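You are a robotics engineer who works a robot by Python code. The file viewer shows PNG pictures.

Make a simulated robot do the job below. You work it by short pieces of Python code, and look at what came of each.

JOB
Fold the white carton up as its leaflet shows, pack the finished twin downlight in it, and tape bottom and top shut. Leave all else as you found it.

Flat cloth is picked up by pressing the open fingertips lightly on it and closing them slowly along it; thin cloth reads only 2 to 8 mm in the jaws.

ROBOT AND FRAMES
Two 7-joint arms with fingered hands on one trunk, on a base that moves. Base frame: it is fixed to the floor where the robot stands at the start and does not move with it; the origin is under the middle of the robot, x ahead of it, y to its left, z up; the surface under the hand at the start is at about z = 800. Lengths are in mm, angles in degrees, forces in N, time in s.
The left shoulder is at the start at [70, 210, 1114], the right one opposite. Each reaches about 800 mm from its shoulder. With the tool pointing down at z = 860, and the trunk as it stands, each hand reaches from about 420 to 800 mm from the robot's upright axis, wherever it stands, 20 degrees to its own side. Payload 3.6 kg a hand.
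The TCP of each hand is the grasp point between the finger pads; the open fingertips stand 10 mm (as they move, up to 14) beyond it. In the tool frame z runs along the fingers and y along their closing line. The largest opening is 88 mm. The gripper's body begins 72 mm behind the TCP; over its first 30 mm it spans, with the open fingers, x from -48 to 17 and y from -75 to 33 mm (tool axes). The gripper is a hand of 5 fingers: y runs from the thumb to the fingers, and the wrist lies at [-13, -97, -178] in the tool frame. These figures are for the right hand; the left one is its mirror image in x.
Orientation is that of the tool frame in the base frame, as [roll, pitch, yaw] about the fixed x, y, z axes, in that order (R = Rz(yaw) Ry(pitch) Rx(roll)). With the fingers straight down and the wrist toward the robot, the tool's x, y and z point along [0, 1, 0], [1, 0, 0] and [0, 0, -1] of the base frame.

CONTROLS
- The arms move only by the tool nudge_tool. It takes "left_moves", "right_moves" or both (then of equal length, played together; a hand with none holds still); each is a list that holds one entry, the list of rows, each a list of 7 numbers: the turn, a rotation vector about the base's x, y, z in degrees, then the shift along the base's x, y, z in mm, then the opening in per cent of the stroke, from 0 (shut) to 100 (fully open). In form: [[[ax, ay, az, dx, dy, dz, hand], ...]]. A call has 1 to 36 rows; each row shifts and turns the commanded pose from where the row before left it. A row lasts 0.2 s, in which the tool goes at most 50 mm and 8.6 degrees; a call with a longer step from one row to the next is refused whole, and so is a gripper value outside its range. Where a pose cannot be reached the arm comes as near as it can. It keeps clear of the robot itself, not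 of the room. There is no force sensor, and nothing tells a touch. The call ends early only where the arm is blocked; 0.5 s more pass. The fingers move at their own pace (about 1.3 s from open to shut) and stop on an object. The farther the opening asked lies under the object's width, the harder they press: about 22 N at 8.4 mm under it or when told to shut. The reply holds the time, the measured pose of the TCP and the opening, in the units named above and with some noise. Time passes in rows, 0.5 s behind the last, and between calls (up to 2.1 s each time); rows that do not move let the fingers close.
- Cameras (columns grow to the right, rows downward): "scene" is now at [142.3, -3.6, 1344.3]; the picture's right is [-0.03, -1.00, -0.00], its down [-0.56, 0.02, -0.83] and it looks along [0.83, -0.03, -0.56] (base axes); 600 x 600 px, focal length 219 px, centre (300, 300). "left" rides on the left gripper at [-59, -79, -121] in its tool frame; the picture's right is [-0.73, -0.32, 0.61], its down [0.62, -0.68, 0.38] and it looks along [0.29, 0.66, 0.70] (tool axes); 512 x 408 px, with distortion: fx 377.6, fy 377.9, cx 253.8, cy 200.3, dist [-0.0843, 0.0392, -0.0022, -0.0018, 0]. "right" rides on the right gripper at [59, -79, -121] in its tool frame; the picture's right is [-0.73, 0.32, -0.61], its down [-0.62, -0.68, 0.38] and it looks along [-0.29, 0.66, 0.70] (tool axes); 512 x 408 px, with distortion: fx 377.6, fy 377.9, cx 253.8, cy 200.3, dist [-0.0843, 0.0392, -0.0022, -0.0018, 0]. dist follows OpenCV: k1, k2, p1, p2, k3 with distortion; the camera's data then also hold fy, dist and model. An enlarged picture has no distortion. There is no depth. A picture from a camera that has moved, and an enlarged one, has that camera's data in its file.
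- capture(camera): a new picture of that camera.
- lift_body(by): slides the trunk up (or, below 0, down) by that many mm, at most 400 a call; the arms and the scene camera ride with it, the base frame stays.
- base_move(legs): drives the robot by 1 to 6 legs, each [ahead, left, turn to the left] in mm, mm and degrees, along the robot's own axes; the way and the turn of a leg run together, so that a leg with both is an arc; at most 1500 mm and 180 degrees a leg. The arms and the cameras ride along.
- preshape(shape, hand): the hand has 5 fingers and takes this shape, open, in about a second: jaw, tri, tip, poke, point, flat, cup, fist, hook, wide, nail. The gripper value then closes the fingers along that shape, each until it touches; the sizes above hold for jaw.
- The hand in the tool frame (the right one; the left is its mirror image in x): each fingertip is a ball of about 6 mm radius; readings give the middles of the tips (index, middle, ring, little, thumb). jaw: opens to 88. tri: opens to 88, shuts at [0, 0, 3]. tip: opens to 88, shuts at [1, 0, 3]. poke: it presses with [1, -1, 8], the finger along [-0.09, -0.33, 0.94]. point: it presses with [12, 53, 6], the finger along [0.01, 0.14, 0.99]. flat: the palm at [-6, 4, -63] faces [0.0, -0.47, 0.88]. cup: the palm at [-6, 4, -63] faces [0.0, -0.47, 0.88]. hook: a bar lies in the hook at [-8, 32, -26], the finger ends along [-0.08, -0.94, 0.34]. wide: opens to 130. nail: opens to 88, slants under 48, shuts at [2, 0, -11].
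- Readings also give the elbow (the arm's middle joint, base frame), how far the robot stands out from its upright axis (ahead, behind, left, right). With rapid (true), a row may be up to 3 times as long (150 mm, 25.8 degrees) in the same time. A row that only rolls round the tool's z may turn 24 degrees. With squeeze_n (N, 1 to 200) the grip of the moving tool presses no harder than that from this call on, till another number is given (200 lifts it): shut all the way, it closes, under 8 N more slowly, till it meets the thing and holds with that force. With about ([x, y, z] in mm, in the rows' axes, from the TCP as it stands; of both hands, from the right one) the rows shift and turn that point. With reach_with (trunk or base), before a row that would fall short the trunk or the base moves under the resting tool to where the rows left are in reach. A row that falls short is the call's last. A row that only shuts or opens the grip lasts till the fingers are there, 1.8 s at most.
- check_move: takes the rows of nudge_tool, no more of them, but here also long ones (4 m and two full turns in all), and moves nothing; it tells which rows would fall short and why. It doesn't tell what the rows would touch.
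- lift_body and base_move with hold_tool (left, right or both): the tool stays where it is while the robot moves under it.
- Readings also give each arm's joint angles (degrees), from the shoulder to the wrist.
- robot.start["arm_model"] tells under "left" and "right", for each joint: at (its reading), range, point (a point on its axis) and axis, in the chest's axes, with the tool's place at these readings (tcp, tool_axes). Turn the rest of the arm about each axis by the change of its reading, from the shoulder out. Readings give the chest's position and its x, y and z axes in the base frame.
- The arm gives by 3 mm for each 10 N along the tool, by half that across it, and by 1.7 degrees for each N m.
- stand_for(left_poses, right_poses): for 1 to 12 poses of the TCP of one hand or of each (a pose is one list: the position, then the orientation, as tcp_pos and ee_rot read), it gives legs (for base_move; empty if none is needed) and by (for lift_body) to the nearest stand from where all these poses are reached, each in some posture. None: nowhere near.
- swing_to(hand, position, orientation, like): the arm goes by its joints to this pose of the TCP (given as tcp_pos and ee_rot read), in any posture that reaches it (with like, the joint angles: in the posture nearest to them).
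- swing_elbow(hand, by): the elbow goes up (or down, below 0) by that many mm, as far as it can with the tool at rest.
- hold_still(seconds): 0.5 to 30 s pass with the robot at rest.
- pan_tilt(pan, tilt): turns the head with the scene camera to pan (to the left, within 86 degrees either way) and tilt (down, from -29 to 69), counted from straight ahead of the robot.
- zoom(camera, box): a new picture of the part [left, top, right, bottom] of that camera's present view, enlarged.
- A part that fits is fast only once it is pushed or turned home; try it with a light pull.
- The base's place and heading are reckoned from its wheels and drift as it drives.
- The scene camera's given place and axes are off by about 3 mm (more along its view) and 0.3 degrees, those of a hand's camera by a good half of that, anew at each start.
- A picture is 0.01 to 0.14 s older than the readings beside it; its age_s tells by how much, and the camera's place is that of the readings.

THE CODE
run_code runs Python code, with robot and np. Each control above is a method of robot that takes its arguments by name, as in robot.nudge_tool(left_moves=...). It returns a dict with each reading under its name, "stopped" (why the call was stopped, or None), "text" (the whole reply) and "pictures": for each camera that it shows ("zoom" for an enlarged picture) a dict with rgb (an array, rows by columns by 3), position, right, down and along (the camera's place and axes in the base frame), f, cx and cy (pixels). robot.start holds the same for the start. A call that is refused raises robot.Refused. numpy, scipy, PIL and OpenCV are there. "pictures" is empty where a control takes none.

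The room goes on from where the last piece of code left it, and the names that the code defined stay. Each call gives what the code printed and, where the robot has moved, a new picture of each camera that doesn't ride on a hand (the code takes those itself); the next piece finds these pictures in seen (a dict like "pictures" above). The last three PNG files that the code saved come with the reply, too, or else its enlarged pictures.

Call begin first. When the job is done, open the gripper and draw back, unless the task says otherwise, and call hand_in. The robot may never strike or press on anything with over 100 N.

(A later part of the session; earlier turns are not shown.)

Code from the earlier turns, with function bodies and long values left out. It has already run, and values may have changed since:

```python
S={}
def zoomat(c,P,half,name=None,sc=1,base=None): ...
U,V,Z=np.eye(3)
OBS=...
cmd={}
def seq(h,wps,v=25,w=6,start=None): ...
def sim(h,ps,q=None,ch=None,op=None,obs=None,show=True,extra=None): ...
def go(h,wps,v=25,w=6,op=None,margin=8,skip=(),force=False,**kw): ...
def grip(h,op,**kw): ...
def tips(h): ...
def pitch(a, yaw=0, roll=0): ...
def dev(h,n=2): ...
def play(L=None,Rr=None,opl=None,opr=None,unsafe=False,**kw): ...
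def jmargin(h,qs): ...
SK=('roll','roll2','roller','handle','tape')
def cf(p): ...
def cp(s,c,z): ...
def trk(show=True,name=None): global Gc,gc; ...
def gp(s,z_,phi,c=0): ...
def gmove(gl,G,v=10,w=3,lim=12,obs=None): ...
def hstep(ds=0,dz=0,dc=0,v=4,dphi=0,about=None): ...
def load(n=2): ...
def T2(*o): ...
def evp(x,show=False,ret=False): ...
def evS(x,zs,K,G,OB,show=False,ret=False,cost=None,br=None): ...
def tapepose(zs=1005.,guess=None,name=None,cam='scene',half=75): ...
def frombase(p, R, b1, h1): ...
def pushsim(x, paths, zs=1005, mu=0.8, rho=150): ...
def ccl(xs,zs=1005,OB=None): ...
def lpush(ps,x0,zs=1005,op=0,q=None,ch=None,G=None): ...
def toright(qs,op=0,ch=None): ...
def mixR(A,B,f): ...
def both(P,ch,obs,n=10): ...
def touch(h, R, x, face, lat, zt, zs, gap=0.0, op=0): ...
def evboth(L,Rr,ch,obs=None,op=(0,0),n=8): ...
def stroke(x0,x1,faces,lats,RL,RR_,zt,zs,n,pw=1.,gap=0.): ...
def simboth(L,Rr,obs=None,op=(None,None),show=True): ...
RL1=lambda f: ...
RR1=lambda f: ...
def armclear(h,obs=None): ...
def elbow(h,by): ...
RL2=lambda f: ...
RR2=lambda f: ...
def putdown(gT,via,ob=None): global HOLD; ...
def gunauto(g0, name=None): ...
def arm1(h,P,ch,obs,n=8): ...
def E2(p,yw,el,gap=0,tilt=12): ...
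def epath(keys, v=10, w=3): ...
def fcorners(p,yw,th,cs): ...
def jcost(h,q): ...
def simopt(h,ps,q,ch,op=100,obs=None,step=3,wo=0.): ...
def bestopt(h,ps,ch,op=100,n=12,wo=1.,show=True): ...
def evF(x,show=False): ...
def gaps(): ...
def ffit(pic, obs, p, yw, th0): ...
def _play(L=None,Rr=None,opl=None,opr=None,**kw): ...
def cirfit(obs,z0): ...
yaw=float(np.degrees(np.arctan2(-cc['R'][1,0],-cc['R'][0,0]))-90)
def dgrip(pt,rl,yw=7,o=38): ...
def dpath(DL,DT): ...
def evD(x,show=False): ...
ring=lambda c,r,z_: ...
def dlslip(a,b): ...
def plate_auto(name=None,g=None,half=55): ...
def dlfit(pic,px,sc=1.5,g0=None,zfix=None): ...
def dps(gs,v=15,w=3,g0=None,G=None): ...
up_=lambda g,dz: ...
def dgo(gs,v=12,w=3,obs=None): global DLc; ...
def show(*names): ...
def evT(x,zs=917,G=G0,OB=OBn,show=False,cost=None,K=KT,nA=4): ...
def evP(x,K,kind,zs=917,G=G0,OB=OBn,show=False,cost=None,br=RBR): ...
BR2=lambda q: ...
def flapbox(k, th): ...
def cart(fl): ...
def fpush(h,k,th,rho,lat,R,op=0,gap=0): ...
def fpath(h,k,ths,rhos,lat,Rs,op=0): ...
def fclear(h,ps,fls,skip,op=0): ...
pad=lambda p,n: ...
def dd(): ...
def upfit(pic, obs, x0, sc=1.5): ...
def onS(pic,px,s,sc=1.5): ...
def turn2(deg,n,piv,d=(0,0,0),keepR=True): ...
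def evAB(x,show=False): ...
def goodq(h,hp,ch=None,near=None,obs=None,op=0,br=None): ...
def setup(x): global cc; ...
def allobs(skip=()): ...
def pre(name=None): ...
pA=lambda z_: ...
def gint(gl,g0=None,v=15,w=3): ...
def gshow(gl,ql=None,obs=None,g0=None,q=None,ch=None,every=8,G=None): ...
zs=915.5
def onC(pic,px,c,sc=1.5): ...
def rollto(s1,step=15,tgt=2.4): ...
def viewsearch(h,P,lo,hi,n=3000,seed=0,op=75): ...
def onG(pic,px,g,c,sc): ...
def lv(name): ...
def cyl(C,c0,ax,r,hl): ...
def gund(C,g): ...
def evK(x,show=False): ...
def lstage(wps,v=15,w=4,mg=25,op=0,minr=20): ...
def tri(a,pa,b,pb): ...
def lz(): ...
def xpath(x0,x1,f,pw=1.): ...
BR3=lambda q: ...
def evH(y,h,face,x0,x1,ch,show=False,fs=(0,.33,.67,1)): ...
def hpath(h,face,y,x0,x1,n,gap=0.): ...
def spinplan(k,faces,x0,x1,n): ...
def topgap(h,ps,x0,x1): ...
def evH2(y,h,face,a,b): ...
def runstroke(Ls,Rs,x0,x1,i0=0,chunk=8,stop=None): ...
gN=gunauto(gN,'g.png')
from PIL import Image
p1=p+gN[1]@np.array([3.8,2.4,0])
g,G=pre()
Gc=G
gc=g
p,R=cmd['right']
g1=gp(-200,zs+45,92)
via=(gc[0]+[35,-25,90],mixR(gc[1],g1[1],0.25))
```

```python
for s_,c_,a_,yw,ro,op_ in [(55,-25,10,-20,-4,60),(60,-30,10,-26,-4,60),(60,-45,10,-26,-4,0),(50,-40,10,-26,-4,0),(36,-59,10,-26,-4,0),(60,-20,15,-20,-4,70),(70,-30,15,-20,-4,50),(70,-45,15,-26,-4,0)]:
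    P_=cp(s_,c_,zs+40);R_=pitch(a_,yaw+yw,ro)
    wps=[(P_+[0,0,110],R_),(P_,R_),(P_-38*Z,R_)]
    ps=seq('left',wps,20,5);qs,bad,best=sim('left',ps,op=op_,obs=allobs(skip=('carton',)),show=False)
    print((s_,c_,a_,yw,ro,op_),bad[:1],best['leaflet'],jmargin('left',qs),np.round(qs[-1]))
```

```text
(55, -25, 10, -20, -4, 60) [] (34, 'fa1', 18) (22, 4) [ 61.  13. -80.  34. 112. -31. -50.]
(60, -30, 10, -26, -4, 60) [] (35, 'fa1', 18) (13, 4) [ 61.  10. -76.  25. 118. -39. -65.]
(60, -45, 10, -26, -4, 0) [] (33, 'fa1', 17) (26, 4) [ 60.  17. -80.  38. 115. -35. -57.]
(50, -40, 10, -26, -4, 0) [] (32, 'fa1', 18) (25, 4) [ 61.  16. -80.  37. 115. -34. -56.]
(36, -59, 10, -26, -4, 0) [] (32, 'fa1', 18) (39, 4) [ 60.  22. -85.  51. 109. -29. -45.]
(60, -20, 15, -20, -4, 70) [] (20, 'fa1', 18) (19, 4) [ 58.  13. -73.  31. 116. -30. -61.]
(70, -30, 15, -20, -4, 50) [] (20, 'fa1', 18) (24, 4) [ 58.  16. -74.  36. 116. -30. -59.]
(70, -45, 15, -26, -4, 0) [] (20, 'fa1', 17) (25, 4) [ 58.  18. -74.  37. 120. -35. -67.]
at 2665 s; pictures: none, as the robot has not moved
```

```python
RL=pitch(10,yaw-26,-4);PL=cp(40,-55,zs+40)
go('left',[(PL+[0,0,110],RL)],v=20,w=5,margin=20)
print(armclear('left'),np.round(S['left_joint angles']),S.get('left_elbow'))
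r=elbow('left',50)
print(armclear('left'),np.round(S['left_joint angles']),S.get('left_elbow'))
ps=seq('left',[(PL,RL),(PL-36*Z,RL)],15,5);qs,bad,best=sim('left',ps,op=0,obs=allobs(skip=('carton',)));print(jmargin('left',qs))
trk()
```

```text
{} [ 77.  33. -90.  73. 100. -36. -19.] [304.0, 254.9, 1273.7]
left q [90, 31, -113, 73, 123, -24, -28] {}
{} [  90.   31. -113.   73.  123.  -24.  -28.] [312.6, 246.2, 1329.1]
left 11 rows; unreachable [] 0 | clear {'leaflet': (51, 'fa2', 10)} | q [66, 21, -99, 49, 128, -25, -53]
(35, 3)
turn [-4.   0.8  1.5] pinch [ 3.9  3.2 -1.3] | roller [-144.1 -238.1  861. ] phi 179.1 axis t,z [ -3.1 -57.2] | [34, 8, 0, 11, 13, 0.35] 13.7 [14, 14, 14, 12, -15]
at 2670 s; pictures: scene
```

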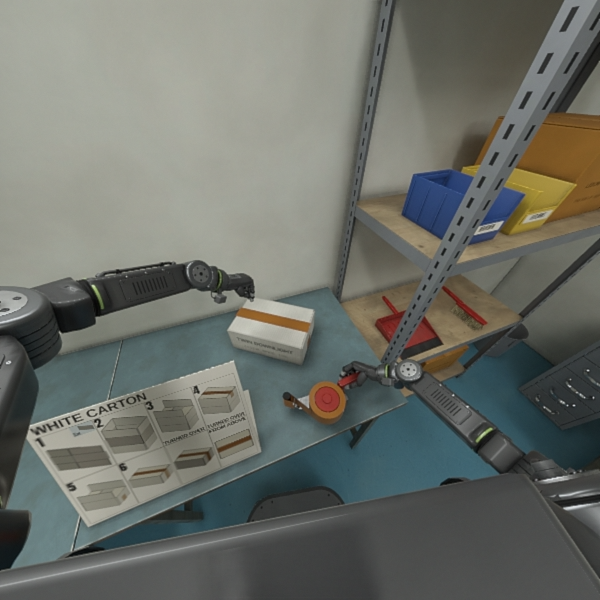

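```python
play(seq('left',[(PL+[0,0,50],RL)],15,5));print(armclear('left'))
play(seq('left',[(PL,RL)],15,5));print(armclear('left'),np.round(S['left_joint angles']))
play(seq('left',[(PL-20*Z,RL)],8,5));dL0=dev('left',3);print(dL0,armclear('left'))
print(np.round(tips('left'),1))
for i in range(12):
    p,R=cmd['left'];play(seq('left',[(p-2.5*Z,R)],3,2));d=dev('left',2)
    print(round(cmd['left'][0][2],1),(d[0]-dL0[0]).round(1),(d[1]-dL0[1]).round(1))
    if (d[0]-dL0[0])[2]>4.3: break
print(armclear('left'))
zoomat('scene',cp(0,0,zs),70,'c.png')
```

```text
{}
{'leaflet': (74, 'cam')} [  73.   26. -105.   59.  126.  -22.  -44.]
(array([-1.6, -0.5,  0.3]), array([-0.1,  0. ,  0.1])) {'leaflet': (65, 'fa2')}
[[ 569.  -140.2  933.5]
 [ 583.5 -135.4  933. ]
 [ 595.5 -130.7  934.7]
 [ 606.6 -124.7  943.5]
 [ 578.6 -145.7  939.4]]
933.0 [ 0.7 -0.7 -0.7] [0. 0. 0.]
930.5 [ 1.1  0.  -1.6] [-0.   0.1 -0.1]
928.0 [ 1.3 -0.6 -1.7] [-0.   0.  -0.1]
925.5 [ 0.9  0.1 -1.3] [-0.1  0.  -0.1]
923.0 [1.7 0.9 1. ] [-0.  -0.1 -0.1]
 off left [0.4 0.3 3.4] [-0.2 -0.2 -0.1]
920.5 [ 0.1 -0.4  3.9] [-0.1 -0.3 -0.1]
 off left [-1.1 -1.5  6.2] [-0.3 -0.3  0.1]
918.0 [ 2.1 -0.8  6.6] [-0.2 -0.3  0. ]
{'leaflet': (53, 'fa2')}
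at 2686 s; pictures: scene, c.png
```

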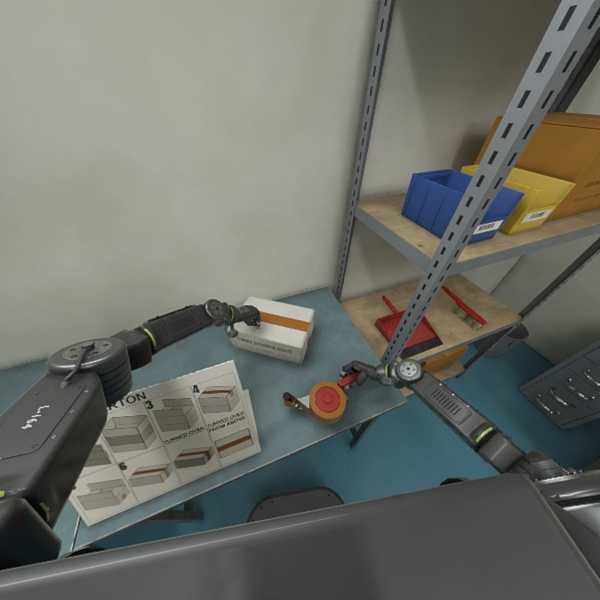

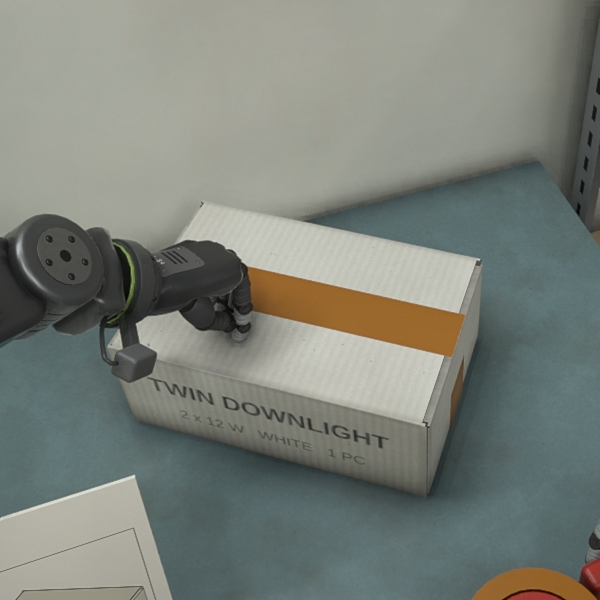

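```python
trk()
g1=gp(-200,zs+45,92);via=(gc[0]+[35,-25,90],mixR(gc[1],g1[1],0.25))
ps,qs=gshow([via]);play(None,ps);trk();print(armclear('right'))
ps,qs=gshow([g1]);print(toright([S['left_joint angles']],0))
```

```text
turn [-3.   0.8  1.1] pinch [ 3.1  6.2 -1.4] | roller [-144.8 -241.6  862.3] phi 179.2 axis t,z [ -2.3 -57.2] | [34, 8, 0, 11, 13, 0.33] 13.6 [12, 14, 14, 13, -15]
right 9 rows; unreachable [] 0 | clear {'table': (45, 'held', 0), 'shelf': (56, 'wrist', 8)} | q [16, 53, -26, 106, 82, -49, -3]
 jm (32, 6) [[2, 43, -23, 87, 99, -44, -20], [16, 53, -26, 106, 82, -49, -3]]
 off right [-0.7  0.5 -2.5] [ 0.3  0.1 -0.3]
turn [-3.3  1.2  1.7] pinch [ 4.8  5.5 -1.8] | roller [-142.6 -195.8  951. ] phi 149.3 axis t,z [ -9.6 -52.9] | [34, 8, 0, 11, 13, 0.24] 13.6 [12, 14, 14, 13, -15]
{'shelf': (59, 'wrist')}
right 26 rows; unreachable [] 0 | clear {'shelf': (50, 'wrist', 3), 'carton': (31, 'held', 10)} | q [42, 50, -40, 114, 48, -58, -35]
 jm (20, 6) [[17, 52, -26, 106, 80, -51, -4], [30, 51, -30, 107, 71, -58, -12], [39, 50, -35, 109, 61, -61, -22], [42, 50, -39, 113, 50, -59, -33]]
(156, 'cam', 'gun', 0)
at 2689 s; pictures: scene
```

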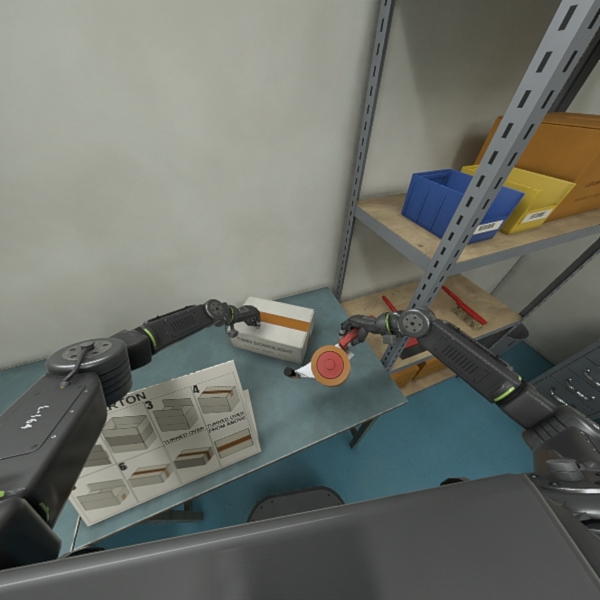

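```python
play(None,ps[:13]);trk();print(armclear('right'))
ps,qs=gshow([g1]);play(None,ps);trk();trk(name='p.png');print(armclear('right'))
ps,qs=gshow([gp(-180,zs+15,125),gp(-176,zs-10,146)])
```

```text
turn [-2.8  2.   4.8] pinch [ 1.9  7.3 -1.6] | roller [-161.8  -93.1  954.8] phi 114.9 axis t,z [-10.4 -30.7] | [34, 3, 0, 11, 15, 0.25] 12.5 [12, 12, 13, 11, -16]
{'shelf': (69, 'wrist')}
right 13 rows; unreachable [] 0 | clear {'shelf': (68, 'fa4', 0), 'carton': (29, 'held', 0)} | q [45, 49, -41, 113, 49, -63, -35]
 jm (18, 6) [[36, 50, -33, 108, 65, -60, -18], [43, 49, -38, 111, 54, -63, -29]]
 off right [ 0.8  0.4 -2.5] [ 0.3 -0.3 -0. ]
turn [ 0.  -0.5  5.8] pinch [-1.6  3.6  0.4] | roller [-191.6   -7.7  955.5] phi 93.3 axis t,z [ 2.8 -2.5] | [34, 8, 0, 11, 15, 0.24] 12.4 [12, 12, 13, 10, -17]
turn [ 0.  -0.6  5.8] pinch [-1.7  3.5  0.6] | roller [-191.5   -7.8  955.3] phi 93.3 axis t,z [ 2.9 -2.5] | [34, 8, 0, 11, 15, 0.2] 12.4 [12, 12, 13, 10, -17]
{}
right 18 rows; unreachable [] 0 | clear {'table': (59, 'held', 17), 'shelf': (17, 'held', 17), 'carton': (22, 'held', 17)} | q [18, 61, -57, 84, 46, 42, -15]
 jm (23, 6) [[41, 51, -40, 114, 49, -58, -34], [14, 64, -31, 112, 53, -15, -33], [18, 64, -56, 89, 48, 36, -17]]
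at 2696 s; pictures: scene, p.png
```

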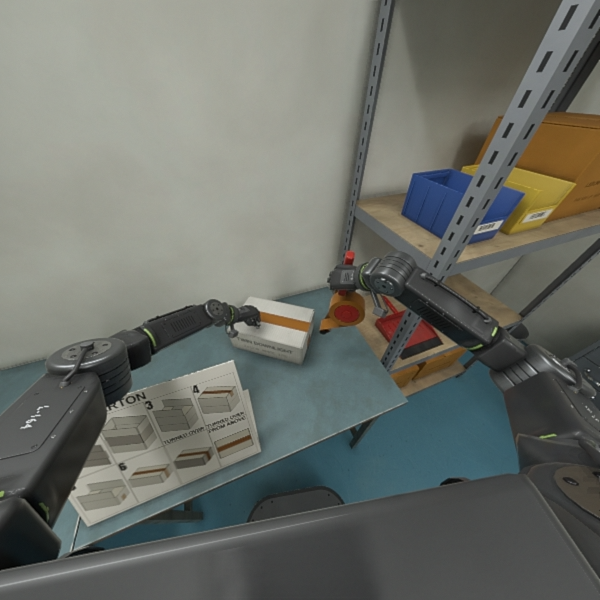

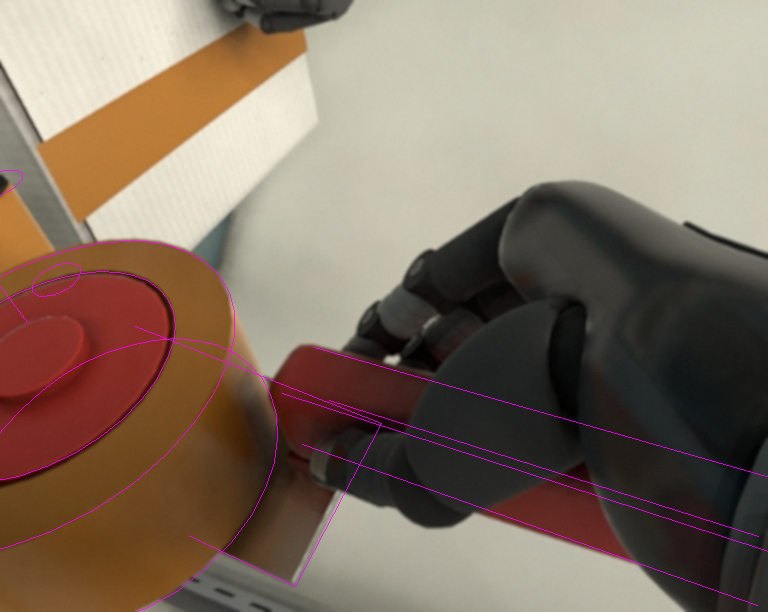

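```python
ps,qs=gshow([gp(-180,zs+15,125)]);play(None,ps);trk();trk();print(armclear('right'),np.round(S['right_joint angles']))
ps,qs=gshow([gp(-174,zs-10,146)])
zoomat('scene',cp(-230,0,zs+30),110,'c.png')
```

```text
right 11 rows; unreachable [] 0 | clear {'shelf': (63, 'held', 10), 'carton': (29, 'held', 10)} | q [12, 66, -34, 109, 56, -2, -34]
 jm (23, 6) [[41, 51, -40, 114, 49, -58, -34], [14, 64, -31, 112, 53, -15, -33]]
 off right [ 0.7  0.2 -3.1] [ 0.1 -0.   0.1]
turn [-0.2 -1.8  3.6] pinch [-3.5  3.4  1.8] | roller [-183.4   -2.5  921.2] phi 122.8 axis t,z [ 0.6 -1.2] | [34, 8, 0, 10, 14, 0.21] 11.9 [12, 12, 12, 11, -17]
turn [-0.1 -1.7  3.6] pinch [-3.3  3.5  1.6] | roller [-183.4   -2.3  921.4] phi 122.9 axis t,z [ 0.6 -1.1] | [34, 8, 0, 10, 14, 0.22] 11.9 [12, 12, 12, 11, -17]
{'shelf': (71, 'flange')} [ 11.  65. -33. 110.  55.  -2. -33.]
right 8 rows; unreachable [] 0 | clear {'table': (59, 'held', 7), 'shelf': (19, 'held', 7), 'carton': (20, 'held', 7)} | q [16, 60, -55, 84, 46, 43, -15]
 jm (37, 4) [[14, 67, -40, 107, 56, 6, -32]]
at 2699 s; pictures: scene, c.png
```

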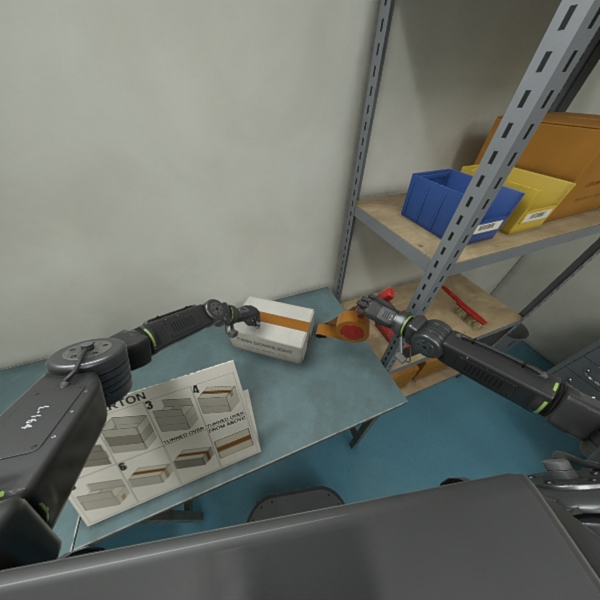

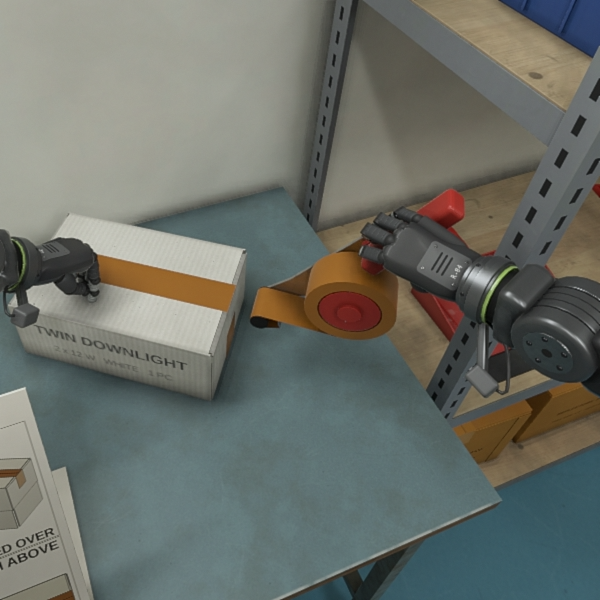

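```python
play(None,ps);trk();trk();print(armclear('right'),np.round(S['right_joint angles']),S['right_elbow'])
ps,qs=gshow([gp(-170,zs-48,146)],obs=allobs(skip=('carton',)))
zoomat('scene',cp(-230,0,zs),110,'c.png')
```

```text
off right [ 0.3  0.1 -2.6] [-0.   0.1  0.2]
turn [-1.  -2.   1.9] pinch [-2.   3.3  1.9] | roller [-177.1   -0.3  898.6] phi 144.2 axis t,z [-0.1 -0.9] | [33, 8, 0, 11, 14, 0.19] 12.7 [11, 12, 12, 11, -16]
turn [-0.9 -1.9  1.9] pinch [-2.   3.3  1.9] | roller [-177.    -0.2  898.8] phi 144.2 axis t,z [-0.1 -0.8] | [33, 8, 0, 11, 14, 0.2] 12.7 [11, 12, 12, 11, -16]
{'shelf': (53, 'palm4')} [ 14.  59. -53.  84.  45.  43. -15.] [55.9, -553.1, 1167.9]
right 3 rows; unreachable [] 0 | clear {'table': (21, 'held', 2), 'shelf': (20, 'held', 0)} | q [16, 52, -56, 72, 40, 50, -12]
 jm (31, 6) [[15, 57, -54, 80, 43, 45, -13]]
at 2701 s; pictures: scene, c.png
```

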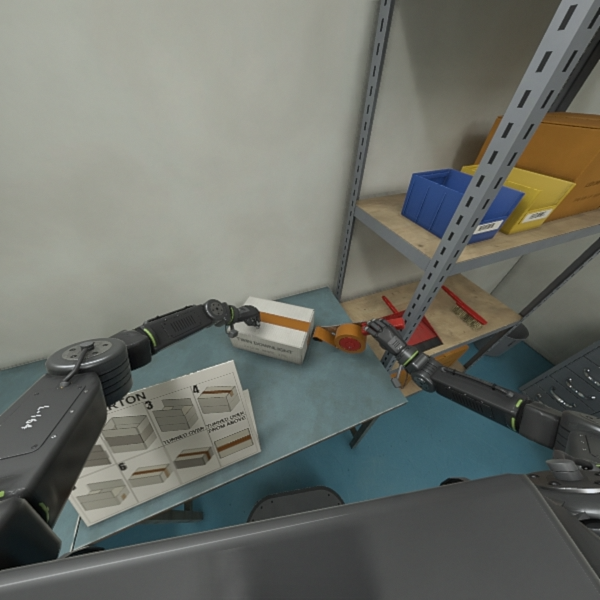

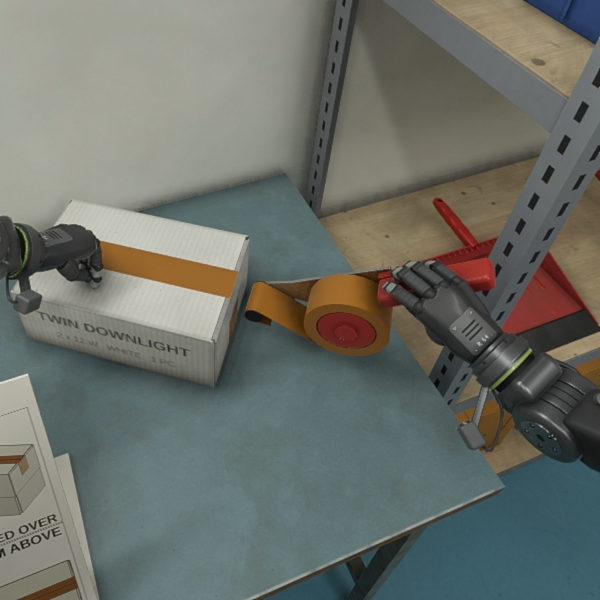

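```python
gl=[gp(-168,zs-48,146),gp(-152,zs-48,146),gp(-152,zs-6,146),gp(-165,zs-14,146),gp(-158,zs+16,130),gp(-155,zs+22,115),gp(-152,zs+24,104),gp(-146,zs+26,88),gp(-136,zs+25,72),gp(-120,zs+16,72),gp(-100,zs+16,72),gp(-102,zs+23,146)]
ps,qs=gshow(gl,obs=allobs(skip=('carton',)),every=4)
```

```text
right 66 rows; unreachable [] 0 | clear {'table': (21, 'held', 2), 'shelf': (20, 'held', 0)} | q [10, 49, -38, 90, 34, 28, -13]
 jm (1, 6) [[15, 57, -54, 80, 43, 45, -13], [17, 51, -56, 73, 40, 48, -13], [15, 57, -53, 82, 44, 44, -15], [15, 62, -49, 95, 49, 29, -22], [12, 62, -36, 107, 57, 4, -36], [13, 51, -23, 114, 47, -27, -37], [25, 44, -28, 115, 39, -47, -35], [37, 37, -36, 112, 34, -63, -35], [47, 28, -43, 105, 30, -75, -36], [60, 22, -58, 93, 31, -80, -33], [61, 16, -59, 86, 29, -78, -33], [54, 26, -54, 99, 30, -70, -29], [44, 36, -48, 107, 31, -57, -25], [33, 44, -41, 111, 31, -40, -22], [21, 49, -36, 110, 32, -20, -20], [13, 51, -34, 104, 33, 1, -18], [10, 50, -37, 93, 34, 23, -14]]
at 2701 s; pictures: none, as the robot has not moved
```

```python
elbow('right',-80);print(armclear('right'));trk()
gmove([gp(-168,zs-47,146)],Gc,v=8,w=2,obs=allobs(skip=('carton',)))
trk();trk();print(armclear('right'))
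d0=dev('right',3);print(d0)
zoomat('scene',cp(-160,0,zs-40),45,'c.png',sc=1.3)
```

```text
right q [-4, 40, -11, 84, -10, 36, 21] {'shelf': (52, 'palm4')}
{'shelf': (52, 'palm4')}
turn [-0.7 -2.2  0.5] pinch [-1.3  4.4  2.3] | roller [-178.9   -0.9  896.7] phi 143.4 axis t,z [ 0.2 -0.7] | [33, 8, 0, 11, 13, 0.17] 12.6 [10, 13, 12, 12, -16]
 q [-1, 34, -13, 72, -10, 45, 18] to left (192, 'gun', 'i', 4) {'table': (22, 'held', 4), 'shelf': (19, 'held', 0)}
turn [-2.  -2.5  0.7] pinch [-1.4  3.   2.1] | roller [-167.8   -1.7  868. ] phi 146.2 axis t,z [-0.3 -1.4] | [33, 8, 0, 11, 13, 0.21] 13.0 [12, 13, 12, 13, -17]
turn [-2.  -2.6  0.7] pinch [-1.6  2.9  2.3] | roller [-167.7   -1.8  867.9] phi 146.2 axis t,z [-0.3 -1.5] | [33, 8, 0, 11, 13, 0.19] 13.0 [12, 13, 12, 13, -17]
{'table': (75, 'cam'), 'shelf': (57, 'palm4')}
(array([-1.2, -0.4, -1.8]), array([0.1, 0.1, 0.1]))
at 2706 s; pictures: scene, c.png
```

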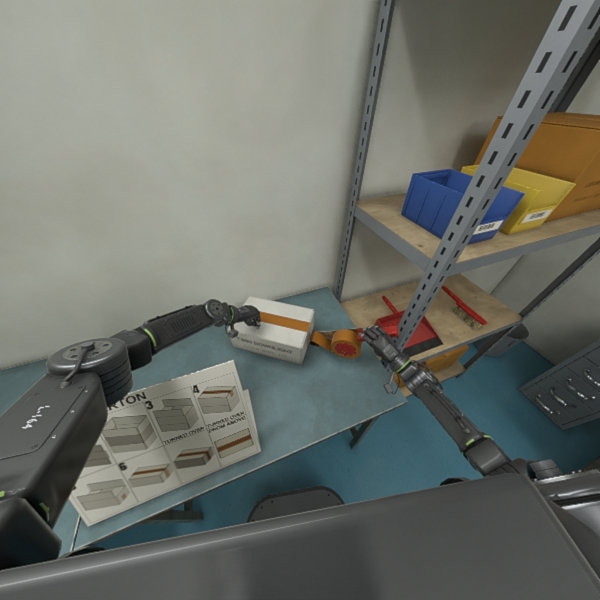

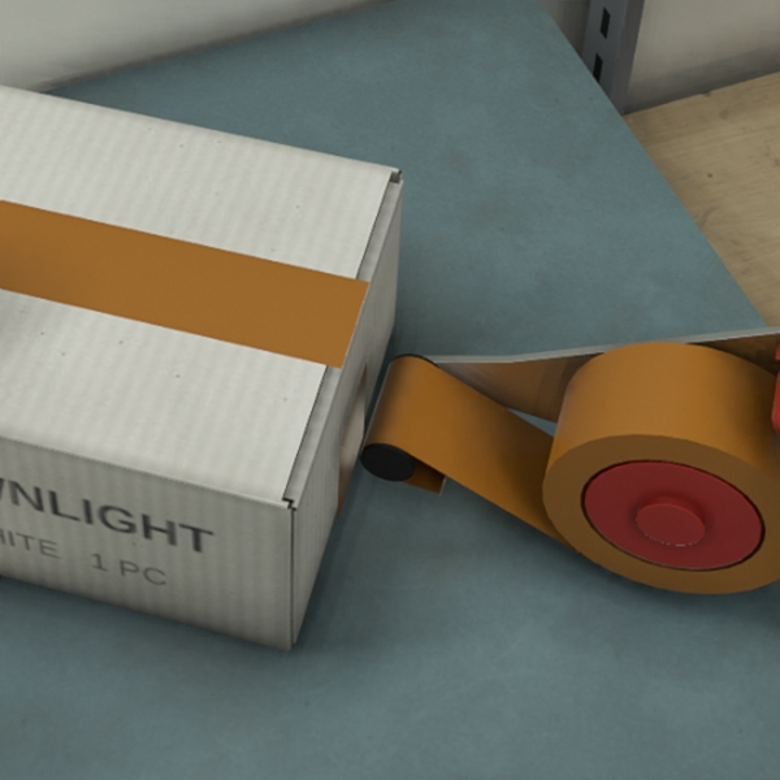

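```python
hstep(ds=11,dc=1);trk();print(load(3))
hstep(ds=3);trk();print(load(3))
for i in range(6):
    hstep(2.5,2.2);trk();l=load(3);print(l)
    if float(l[2].split()[1])<-0.4: break
zoomat('scene',cp(-160,0,zs-40),45,'c.png',sc=1.3)
```

```text
turn [-2.2 -2.6  0.5] pinch [-1.9  3.8  3. ] | roller [-156.9    1.   866.7] phi 146.0 axis t,z [-0.4 -1.7] | [33, 8, 0, 11, 13, 0.21] 12.8 [12, 13, 12, 13, -17]
('dp', [0.3, 0.9, -0.3], 'M -0.00')
 off right [-0.1 -2.  -1.6] [0.1 0.3 0.1]
turn [-1.7 -2.6 -0.7] pinch [-2.5  4.4 -0.3] | roller [-156.4   -1.7  862.3] phi 144.7 axis t,z [-0.2 -1.4] | [32, 8, 0, 11, 13, 0.13] 12.4 [11, 13, 12, 13, -17]
('dp', [-0.4, 1.7, 0.3], 'M -0.08')
turn [-0.5 -2.4 -1.8] pinch [-1.5  5.7  0.1] | roller [-156.5   -1.8  861.1] phi 143.5 axis t,z [ 0.3 -0.2] | [32, 8, 0, 11, 13, 0.17] 12.3 [11, 13, 13, 13, -17]
('dp', [0.2, 1.7, 1.0], 'M -0.19')
turn [-0.7 -2.4 -2.3] pinch [-0.2  5.6  0.7] | roller [-156.3   -1.2  861.4] phi 142.8 axis t,z [ 0.2 -0.5] | [32, 8, 0, 11, 13, 0.2] 12.5 [11, 12, 13, 13, -18]
('dp', [-0.4, 1.7, 0.0], 'M -0.32')
 off right [-2.4 -1.2 -1.5] [-0.5  0.5 -0.1]
turn [-0.6 -2.6 -3.3] pinch [-0.6  6.3  1.9] | roller [-157.    -1.8  859.4] phi 141.5 axis t,z [ 0.2 -0.4] | [31, 8, 0, 11, 12, 0.2] 12.0 [10, 13, 12, 13, -18]
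('dp', [-1.1, -0.6, 0.4], 'M -0.44')
at 2717 s; pictures: scene, c.png
```

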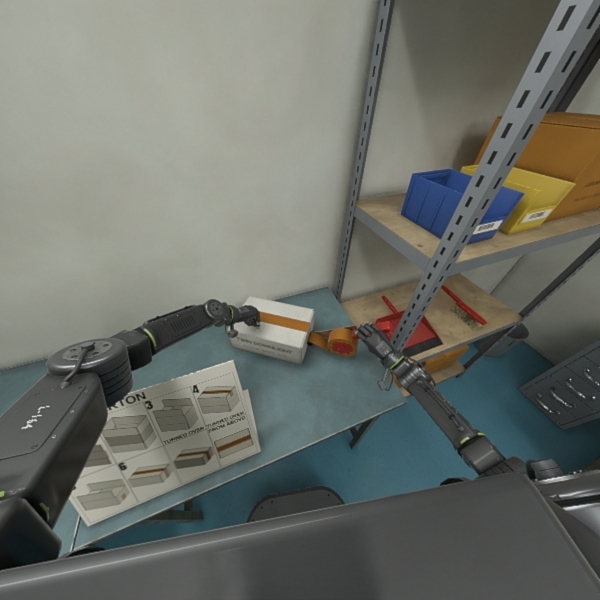

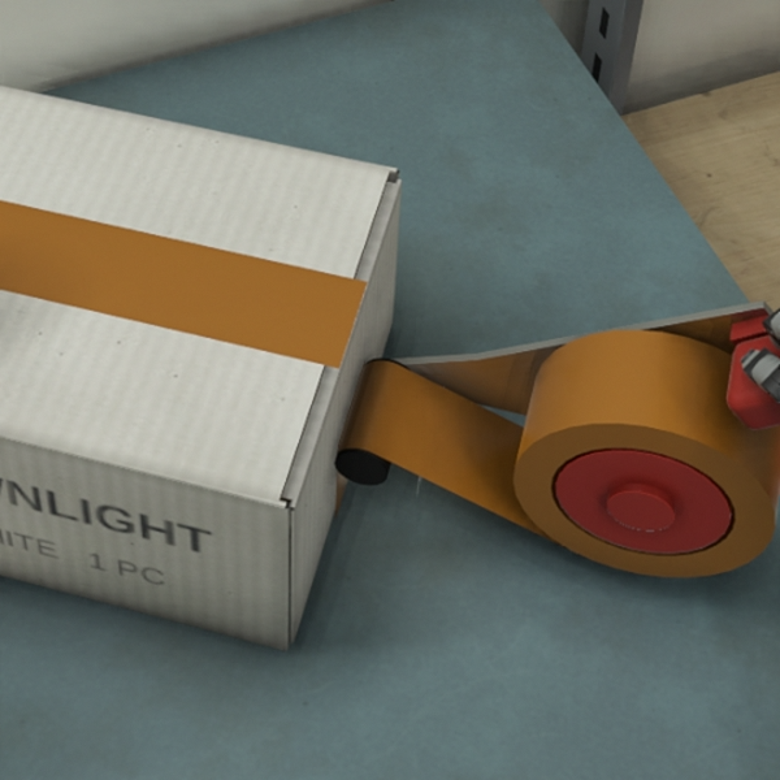

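```python
for i in range(6):
    z_=cf(gc[0])[2]
    if z_>zs-9: break
    l=load(2);M=float(l[2].split()[1])
    ds=float(np.clip((M+0.45)*5,-1.2,1.2))
    hstep(ds=ds,dz=min(12,zs-6-z_),dc=float(np.clip(-cf(gc[0])[1]*0.3,-1,1)),v=4);trk();print(load(3))
zoomat('scene',cp(-160,0,zs-20),45,'c.png',sc=1.3)
print(armclear('right'),np.round(S['right_joint angles']))
```

```text
turn [-0.5 -2.6 -3.3] pinch [-2.3  5.6  0.2] | roller [-153.9   -2.   870.3] phi 141.3 axis t,z [ 0.4 -0.3] | [31, 8, 0, 10, 13, 0.21] 12.3 [10, 12, 11, 14, -18]
('dp', [-0.0, 0.8, 0.1], 'M -0.48')
 off right [-1.  -2.3 -2.1] [-0.5  0.5  0.1]
turn [-1.  -2.5 -3.4] pinch [-1.7  5.8  0.9] | roller [-156.1    0.   882.4] phi 141.4 axis t,z [ 0.1 -0.7] | [31, 8, 0, 10, 12, 0.21] 11.8 [11, 12, 11, 12, -18]
('dp', [-1.5, 1.2, -0.1], 'M -0.39')
 off right [-0.3 -2.9 -2.5] [-0.5  0.5 -0. ]
turn [-1.1 -2.9 -3.5] pinch [0.6 5.9 0.7] | roller [-157.7   -0.1  895.1] phi 141.4 axis t,z [ 0.2 -0.9] | [31, 8, 0, 9, 12, 0.17] 12.8 [11, 12, 11, 12, -19]
('dp', [-1.6, 2.1, -0.6], 'M -0.41')
 off right [-0.8 -2.1 -2.9] [-0.5  0.5 -0.2]
turn [-1.1 -3.2 -3.5] pinch [-1.   5.4 -0.1] | roller [-155.9   -2.   905.9] phi 141.3 axis t,z [ 0.2 -1.1] | [31, 8, 0, 11, 12, 0.22] 12.5 [10, 12, 11, 12, -19]
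('dp', [-1.2, 1.3, -0.9], 'M -0.44')
 off right [-0.2 -2.4 -2.4] [-0.5  0.5 -0.2]
turn [-1.1 -3.1 -3.5] pinch [-1.2  4.8  0.5] | roller [-155.2   -0.1  910.3] phi 141.3 axis t,z [ 0.3 -1. ] | [31, 8, 0, 10, 12, 0.2] 12.5 [10, 12, 12, 14, -19]
('dp', [-0.8, 2.0, -0.3], 'M -0.44')
{'shelf': (62, 'flange')} [ -3.  38. -12.  87.  -9.  32.  21.]
at 2736 s; pictures: scene, c.png
```

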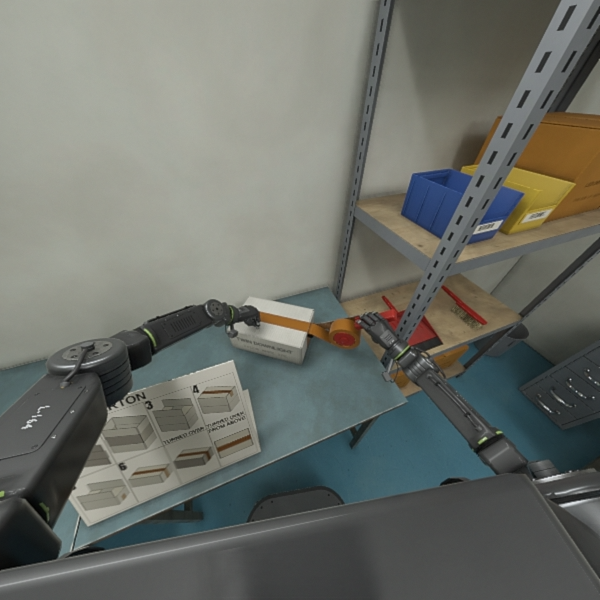

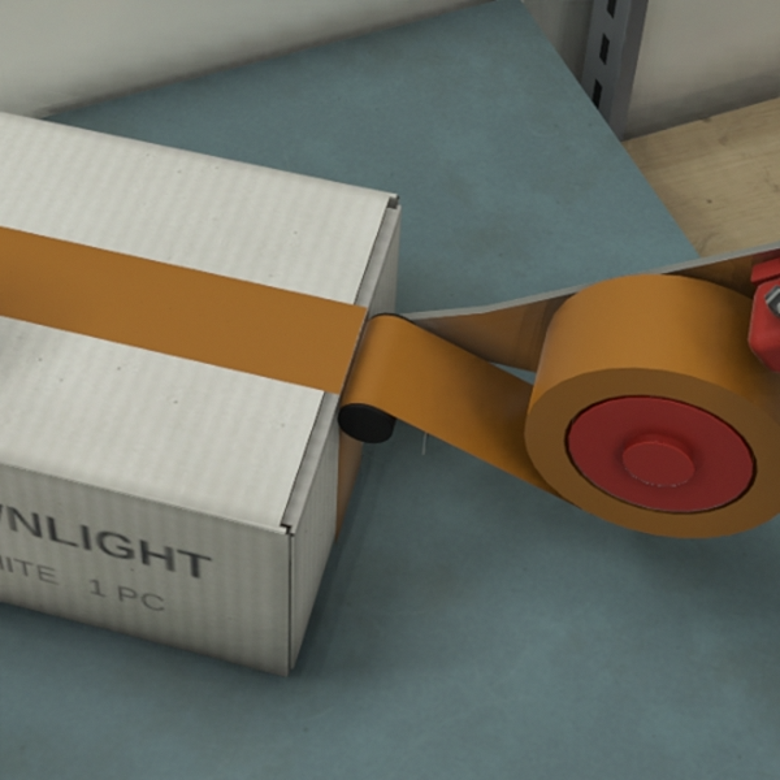

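```python
hstep(-13,-8);trk();trk();print(load(2))
ob=allobs(skip=('carton',))
for g_ in [gp(-158,zs+16,130),gp(-155,zs+22,115),gp(-152,zs+24,104)]:
    gmove([g_],Gc,v=6,w=2.5,obs=ob);trk();print(load(2))
zoomat('scene',cp(-160,0,zs),55,'c.png',sc=1.3)
print(armclear('right'),np.round(S['right_joint angles']))
```

```text
turn [-11.5  -1.5   2.2] pinch [-0.   6.2 -5.5] | roller [-160.     3.8  921.6] phi 148.0 axis t,z [-6.4 -8.7] | [34, 8, 0, 11, 15, 0.27] 12.3 [14, 14, 12, 12, -16]
turn [-11.4  -1.5   2.2] pinch [ 0.1  6.3 -5.6] | roller [-160.1    3.7  921.5] phi 148.0 axis t,z [-6.4 -8.6] | [33, 8, 0, 11, 14, 0.29] 12.3 [14, 14, 12, 12, -16]
('dp', [0.1, 0.7, 0.1], 'M 0.12')
 off right [-0.9 -0.4 -2.7] [ 0.1 -0.2 -0.3]
 q [6, 54, -24, 98, -17, 21, 27] to left (171, 'gun', 'pip1', 3) {'shelf': (35, 'held', 0)}
turn [-6.7 -2.8  1. ] pinch [-2.   1.3 -0.5] | roller [-155.8   -2.1  927.8] phi 128.7 axis t,z [4.2 2.1] | [33, 8, 0, 10, 13, 0.2] 12.5 [14, 14, 12, 13, -14]
('dp', [-0.0, 0.4, -0.5], 'M 0.12')
 q [42, 68, -65, 111, -14, -7, 38] to left (169, 'gun', 'pip1', 2) {}
turn [-3.6 -3.3  0.2] pinch [-1.9  3.2  1.1] | roller [-158.    -3.2  934.6] phi 114.6 axis t,z [3.3 0.8] | [33, 8, 0, 9, 14, 0.2] 12.7 [14, 13, 13, 14, -16]
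('dp', [0.7, -0.4, 0.1], 'M 0.21')
 q [76, 64, -96, 115, 9, -24, 24] to left (166, 'gun', 'pip1', 6) {}
turn [-3.9 -2.4  2.1] pinch [-3.   3.6 -0.5] | roller [-146.3    0.5  939.2] phi 106.2 axis t,z [-0.6  0.5] | [33, 8, 0, 10, 14, 0.29] 12.7 [14, 13, 13, 13, -15]
('dp', [0.7, 0.1, -0.2], 'M 0.19')
{} [ 76.  64. -96. 115.   9. -24.  24.]
at 2748 s; pictures: scene, c.png
```

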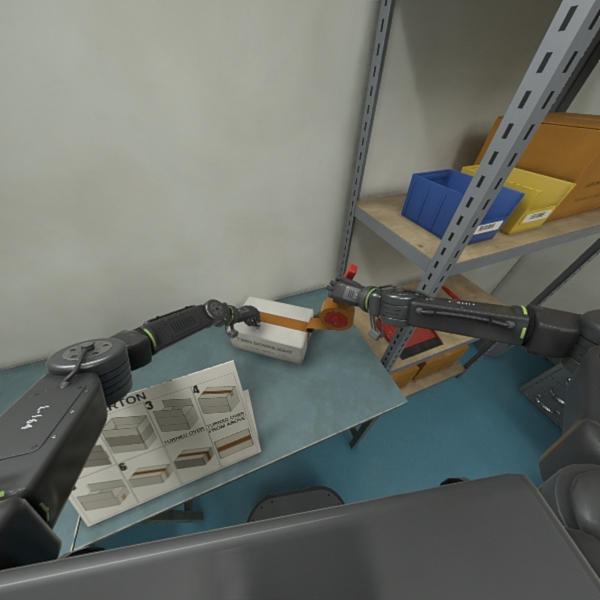

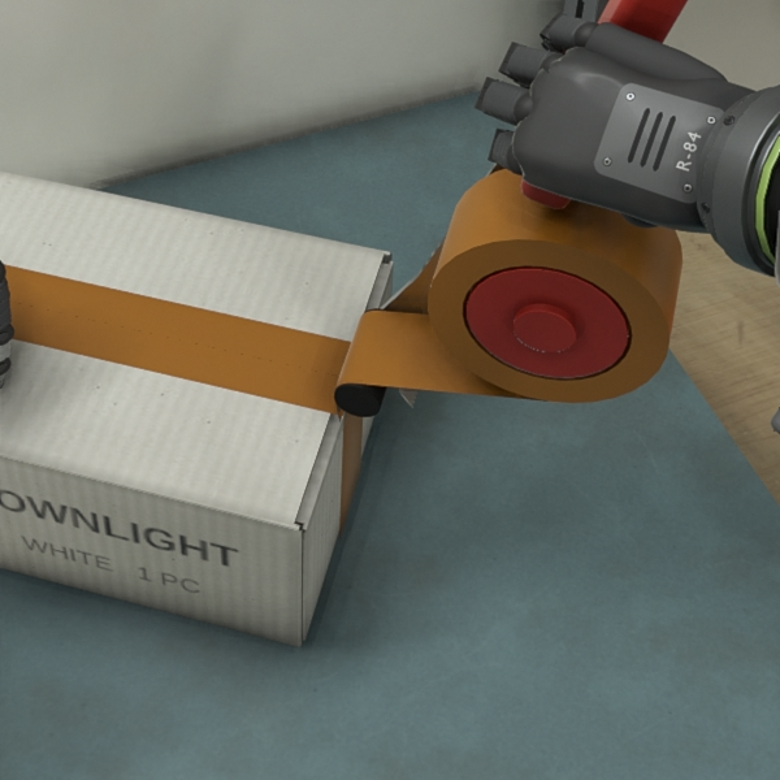

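```python
print(S['right_elbow'])
elbow('right',-55);print(S['right_elbow'],armclear('right'));trk()
ps,qs=gshow([gp(-146,zs+26,88),gp(-134,zs+25,72),gp(-120,zs+16,72),gp(-100,zs+16,72)],obs=ob,every=3)
```

```text
[154.6, -568.2, 1291.8]
right q [51, 62, -67, 115, 26, -28, -2] {}
[136.5, -561.5, 1237.9] {}
turn [-4.2 -2.3  2. ] pinch [-3.   3.6 -0.5] | roller [-146.3    0.5  939.3] phi 106.2 axis t,z [-0.8  0.5] | [33, 8, 0, 11, 14, 0.3] 12.7 [14, 13, 13, 13, -15]
right 17 rows; unreachable [] 0 | clear {} | q [77, 22, -82, 86, 44, -66, -23]
 jm (14, 6) [[55, 60, -69, 114, 29, -31, -5], [63, 54, -73, 112, 36, -42, -12], [69, 47, -76, 108, 41, -52, -16], [73, 38, -78, 102, 43, -61, -19], [77, 28, -81, 93, 46, -67, -23], [77, 24, -82, 88, 44, -66, -23]]
at 2750 s; pictures: scene
```

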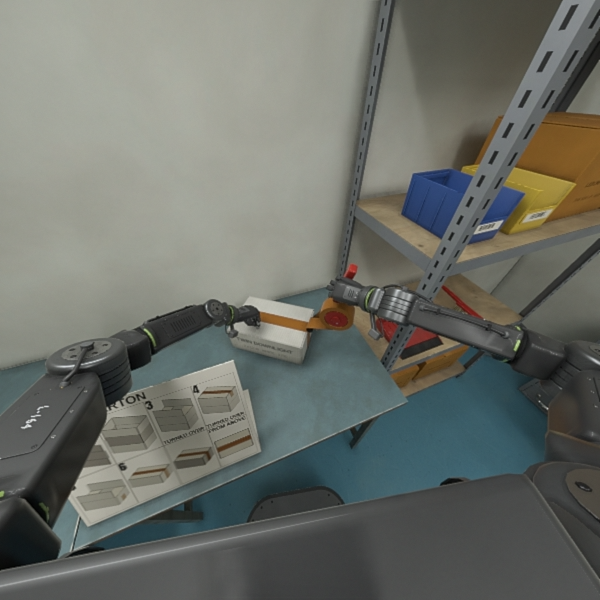

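```python
for g_ in [gp(-146,zs+26,88),gp(-136,zs+25,72)]:
    gmove([g_],Gc,v=6,w=2.5,obs=ob);trk();trk();print(load(2))
zoomat('scene',cp(-130,0,zs+10),55,'c.png',sc=1.3)
print(armclear('right'),np.round(S['right_joint angles']))
```

```text
q [68, 47, -75, 109, 40, -52, -16] to left (159, 'gun', 'pip1', 3) {}
turn [-4.3 -2.3  3.8] pinch [-4.   1.8 -1.6] | roller [-138.3   -1.8  940. ] phi 90.2 axis t,z [-0.1 -0.3] | [34, 8, 0, 11, 14, 0.26] 12.1 [14, 14, 12, 11, -15]
turn [-4.2 -2.3  3.8] pinch [-4.   1.7 -1.5] | roller [-138.2   -1.8  939.9] phi 90.2 axis t,z [-0.1 -0.3] | [34, 8, 0, 11, 14, 0.27] 12.1 [14, 14, 12, 11, -15]
('dp', [0.3, 0.9, -0.1], 'M 0.05')
 off right [-1.   1.  -2.3] [ 0.3 -0.1 -0.3]
 q [77, 28, -80, 93, 45, -70, -24] to left (147, 'gun', 'k1', 10) {}
turn [-6.  -2.1  7.2] pinch [-3.2  2.   0.5] | roller [-123.7    1.7  937.9] phi 75.8 axis t,z [-1.8  0.5] | [34, 8, 0, 11, 15, 0.21] 12.7 [14, 14, 12, 10, -14]
turn [-5.9 -2.1  7.2] pinch [-3.3  1.9  0.6] | roller [-123.6    1.7  937.8] phi 75.8 axis t,z [-1.8  0.4] | [34, 8, 0, 11, 15, 0.24] 12.7 [14, 14, 12, 10, -14]
('dp', [1.5, -0.7, -0.1], 'M 0.18')
{} [ 77.  28. -80.  93.  45. -70. -24.]
at 2758 s; pictures: scene, c.png
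```

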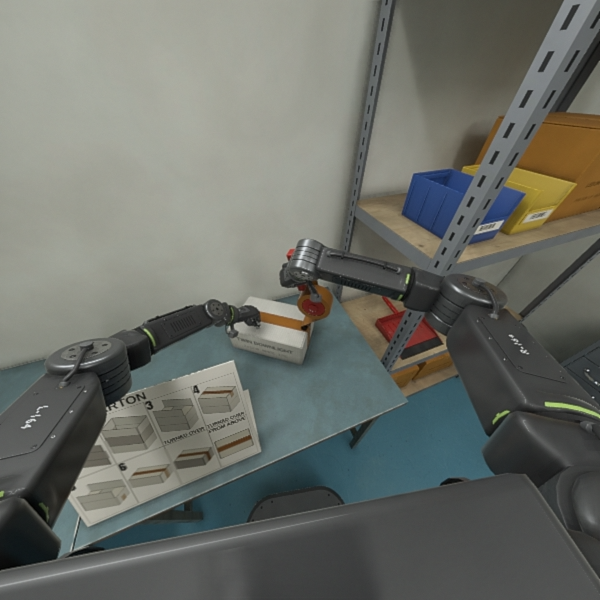

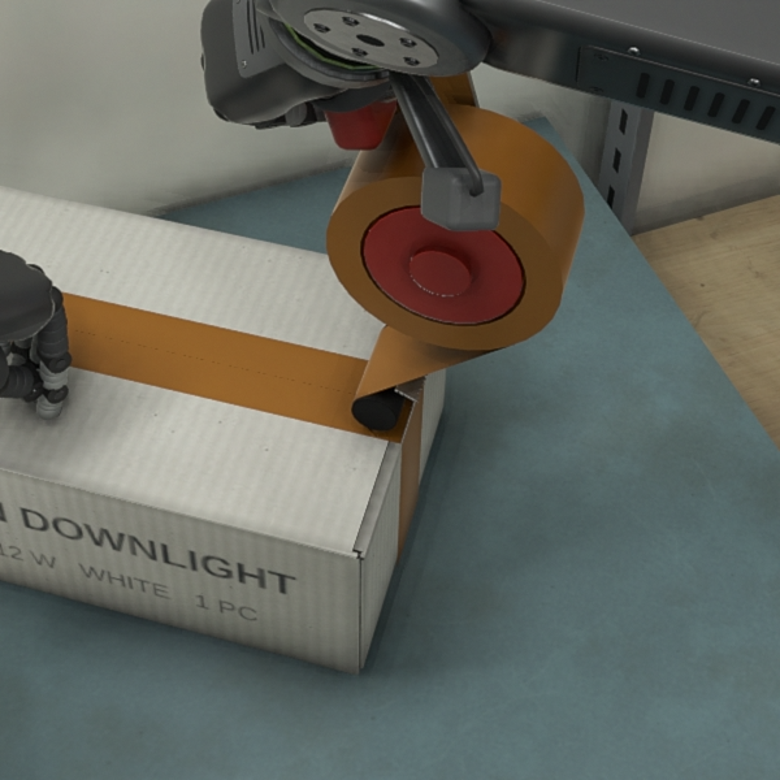

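```python
d0=dev('right',4);print(d0)
hstep(dz=-4,dc=-1);trk();print(load(3))
for i in range(5):
    hstep(dz=-2);trk();l=load(3);print(l)
    if l[1][2]>1.9: break
zoomat('scene',cp(-130,0,zs+10),45,'c.png',sc=1.3)
```

```text
(array([-0.8,  1.3, -1.8]), array([ 0.3, -0.1, -0.3]))
 off right [ 0.4 -0.1 -3.2] [ 0.3 -0.1 -0.3]
turn [-5.3 -2.1  7.2] pinch [-2.4  1.4 -0.1] | roller [-122.9    1.4  933.5] phi 75.8 axis t,z [-1.2  0.3] | [34, 8, 0, 11, 15, 0.24] 12.4 [14, 14, 12, 10, -16]
('dp', [-0.5, 1.8, -1.5], 'M 0.00')
turn [-3.3 -3.   7.3] pinch [-3.1  2.5  0.7] | roller [-123.6   -2.1  932.2] phi 75.8 axis t,z [ 0.4 -1.1] | [34, 8, 0, 11, 15, 0.25] 12.2 [14, 13, 12, 10, -16]
('dp', [0.2, 1.6, -0.5], 'M 0.00')
turn [-3.7 -3.1  7.2] pinch [-1.2  2.3 -0.7] | roller [-123.4   -2.8  932.3] phi 75.7 axis t,z [ 0.1 -1. ] | [34, 8, 0, 11, 15, 0.25] 12.5 [14, 13, 12, 9, -16]
('dp', [0.3, 0.7, 0.6], 'M -0.03')
turn [-4.3 -2.8  7.7] pinch [-4.5  3.2  0.2] | roller [-123.6   -2.3  930.4] phi 76.0 axis t,z [-0.4 -0.6] | [34, 8, 0, 11, 15, 0.23] 12.3 [14, 13, 11, 9, -16]
('dp', [0.2, 0.7, 1.9], 'M -0.11')
turn [-3.6 -2.1  7.7] pinch [-2.7  2.7 -0.3] | roller [-122.5   -1.9  930.4] phi 76.1 axis t,z [ 0.3 -0.3] | [34, 8, 0, 11, 16, 0.23] 12.2 [13, 13, 11, 9, -16]
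('dp', [-0.6, -0.7, 2.7], 'M -0.02')
at 2770 s; pictures: scene, c.png
```

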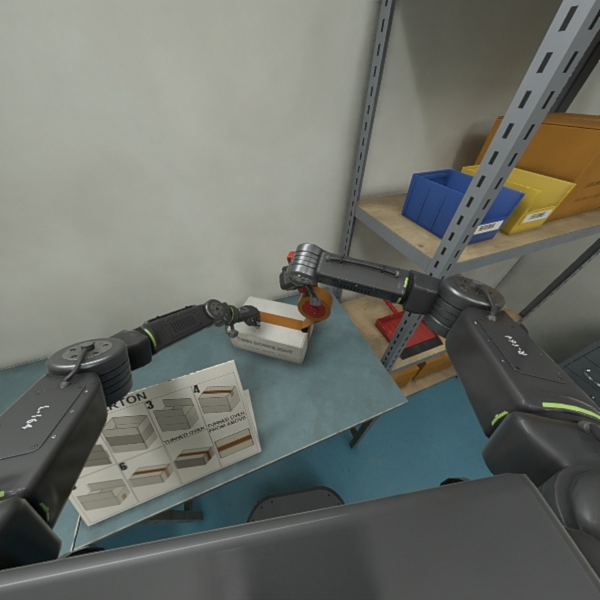

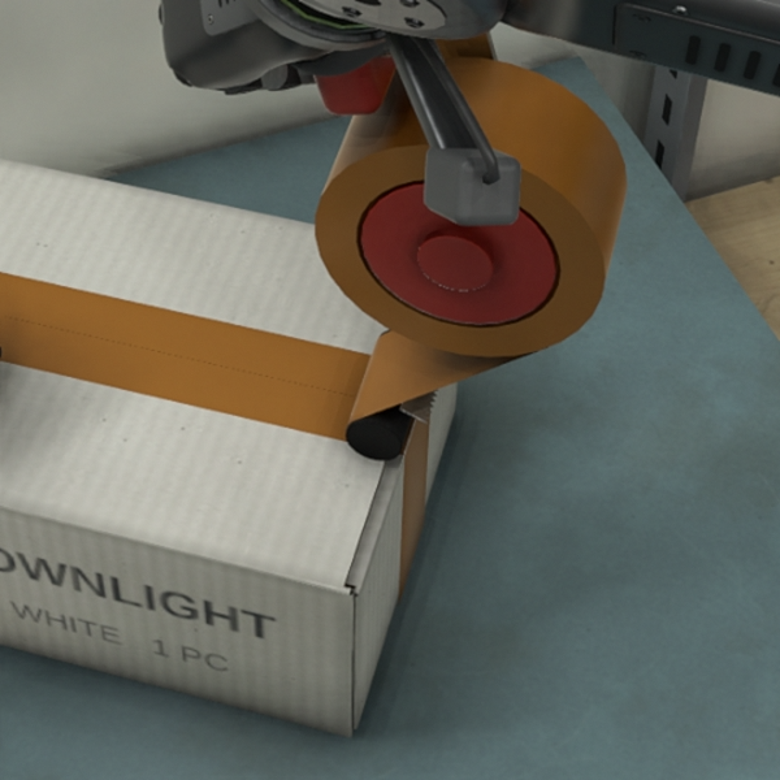

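```python
r=robot.zoom(camera='scene',box=[150,350,270,480]);Image.fromarray(r['pictures']['zoom']['rgb']).resize((1000,1083),Image.LANCZOS).save('l1.png')
r=robot.zoom(camera='scene',box=[60,420,200,530]);Image.fromarray(r['pictures']['zoom']['rgb']).save('l2.png')
```

```text
at 2770 s; pictures: l1.png, l2.png
```

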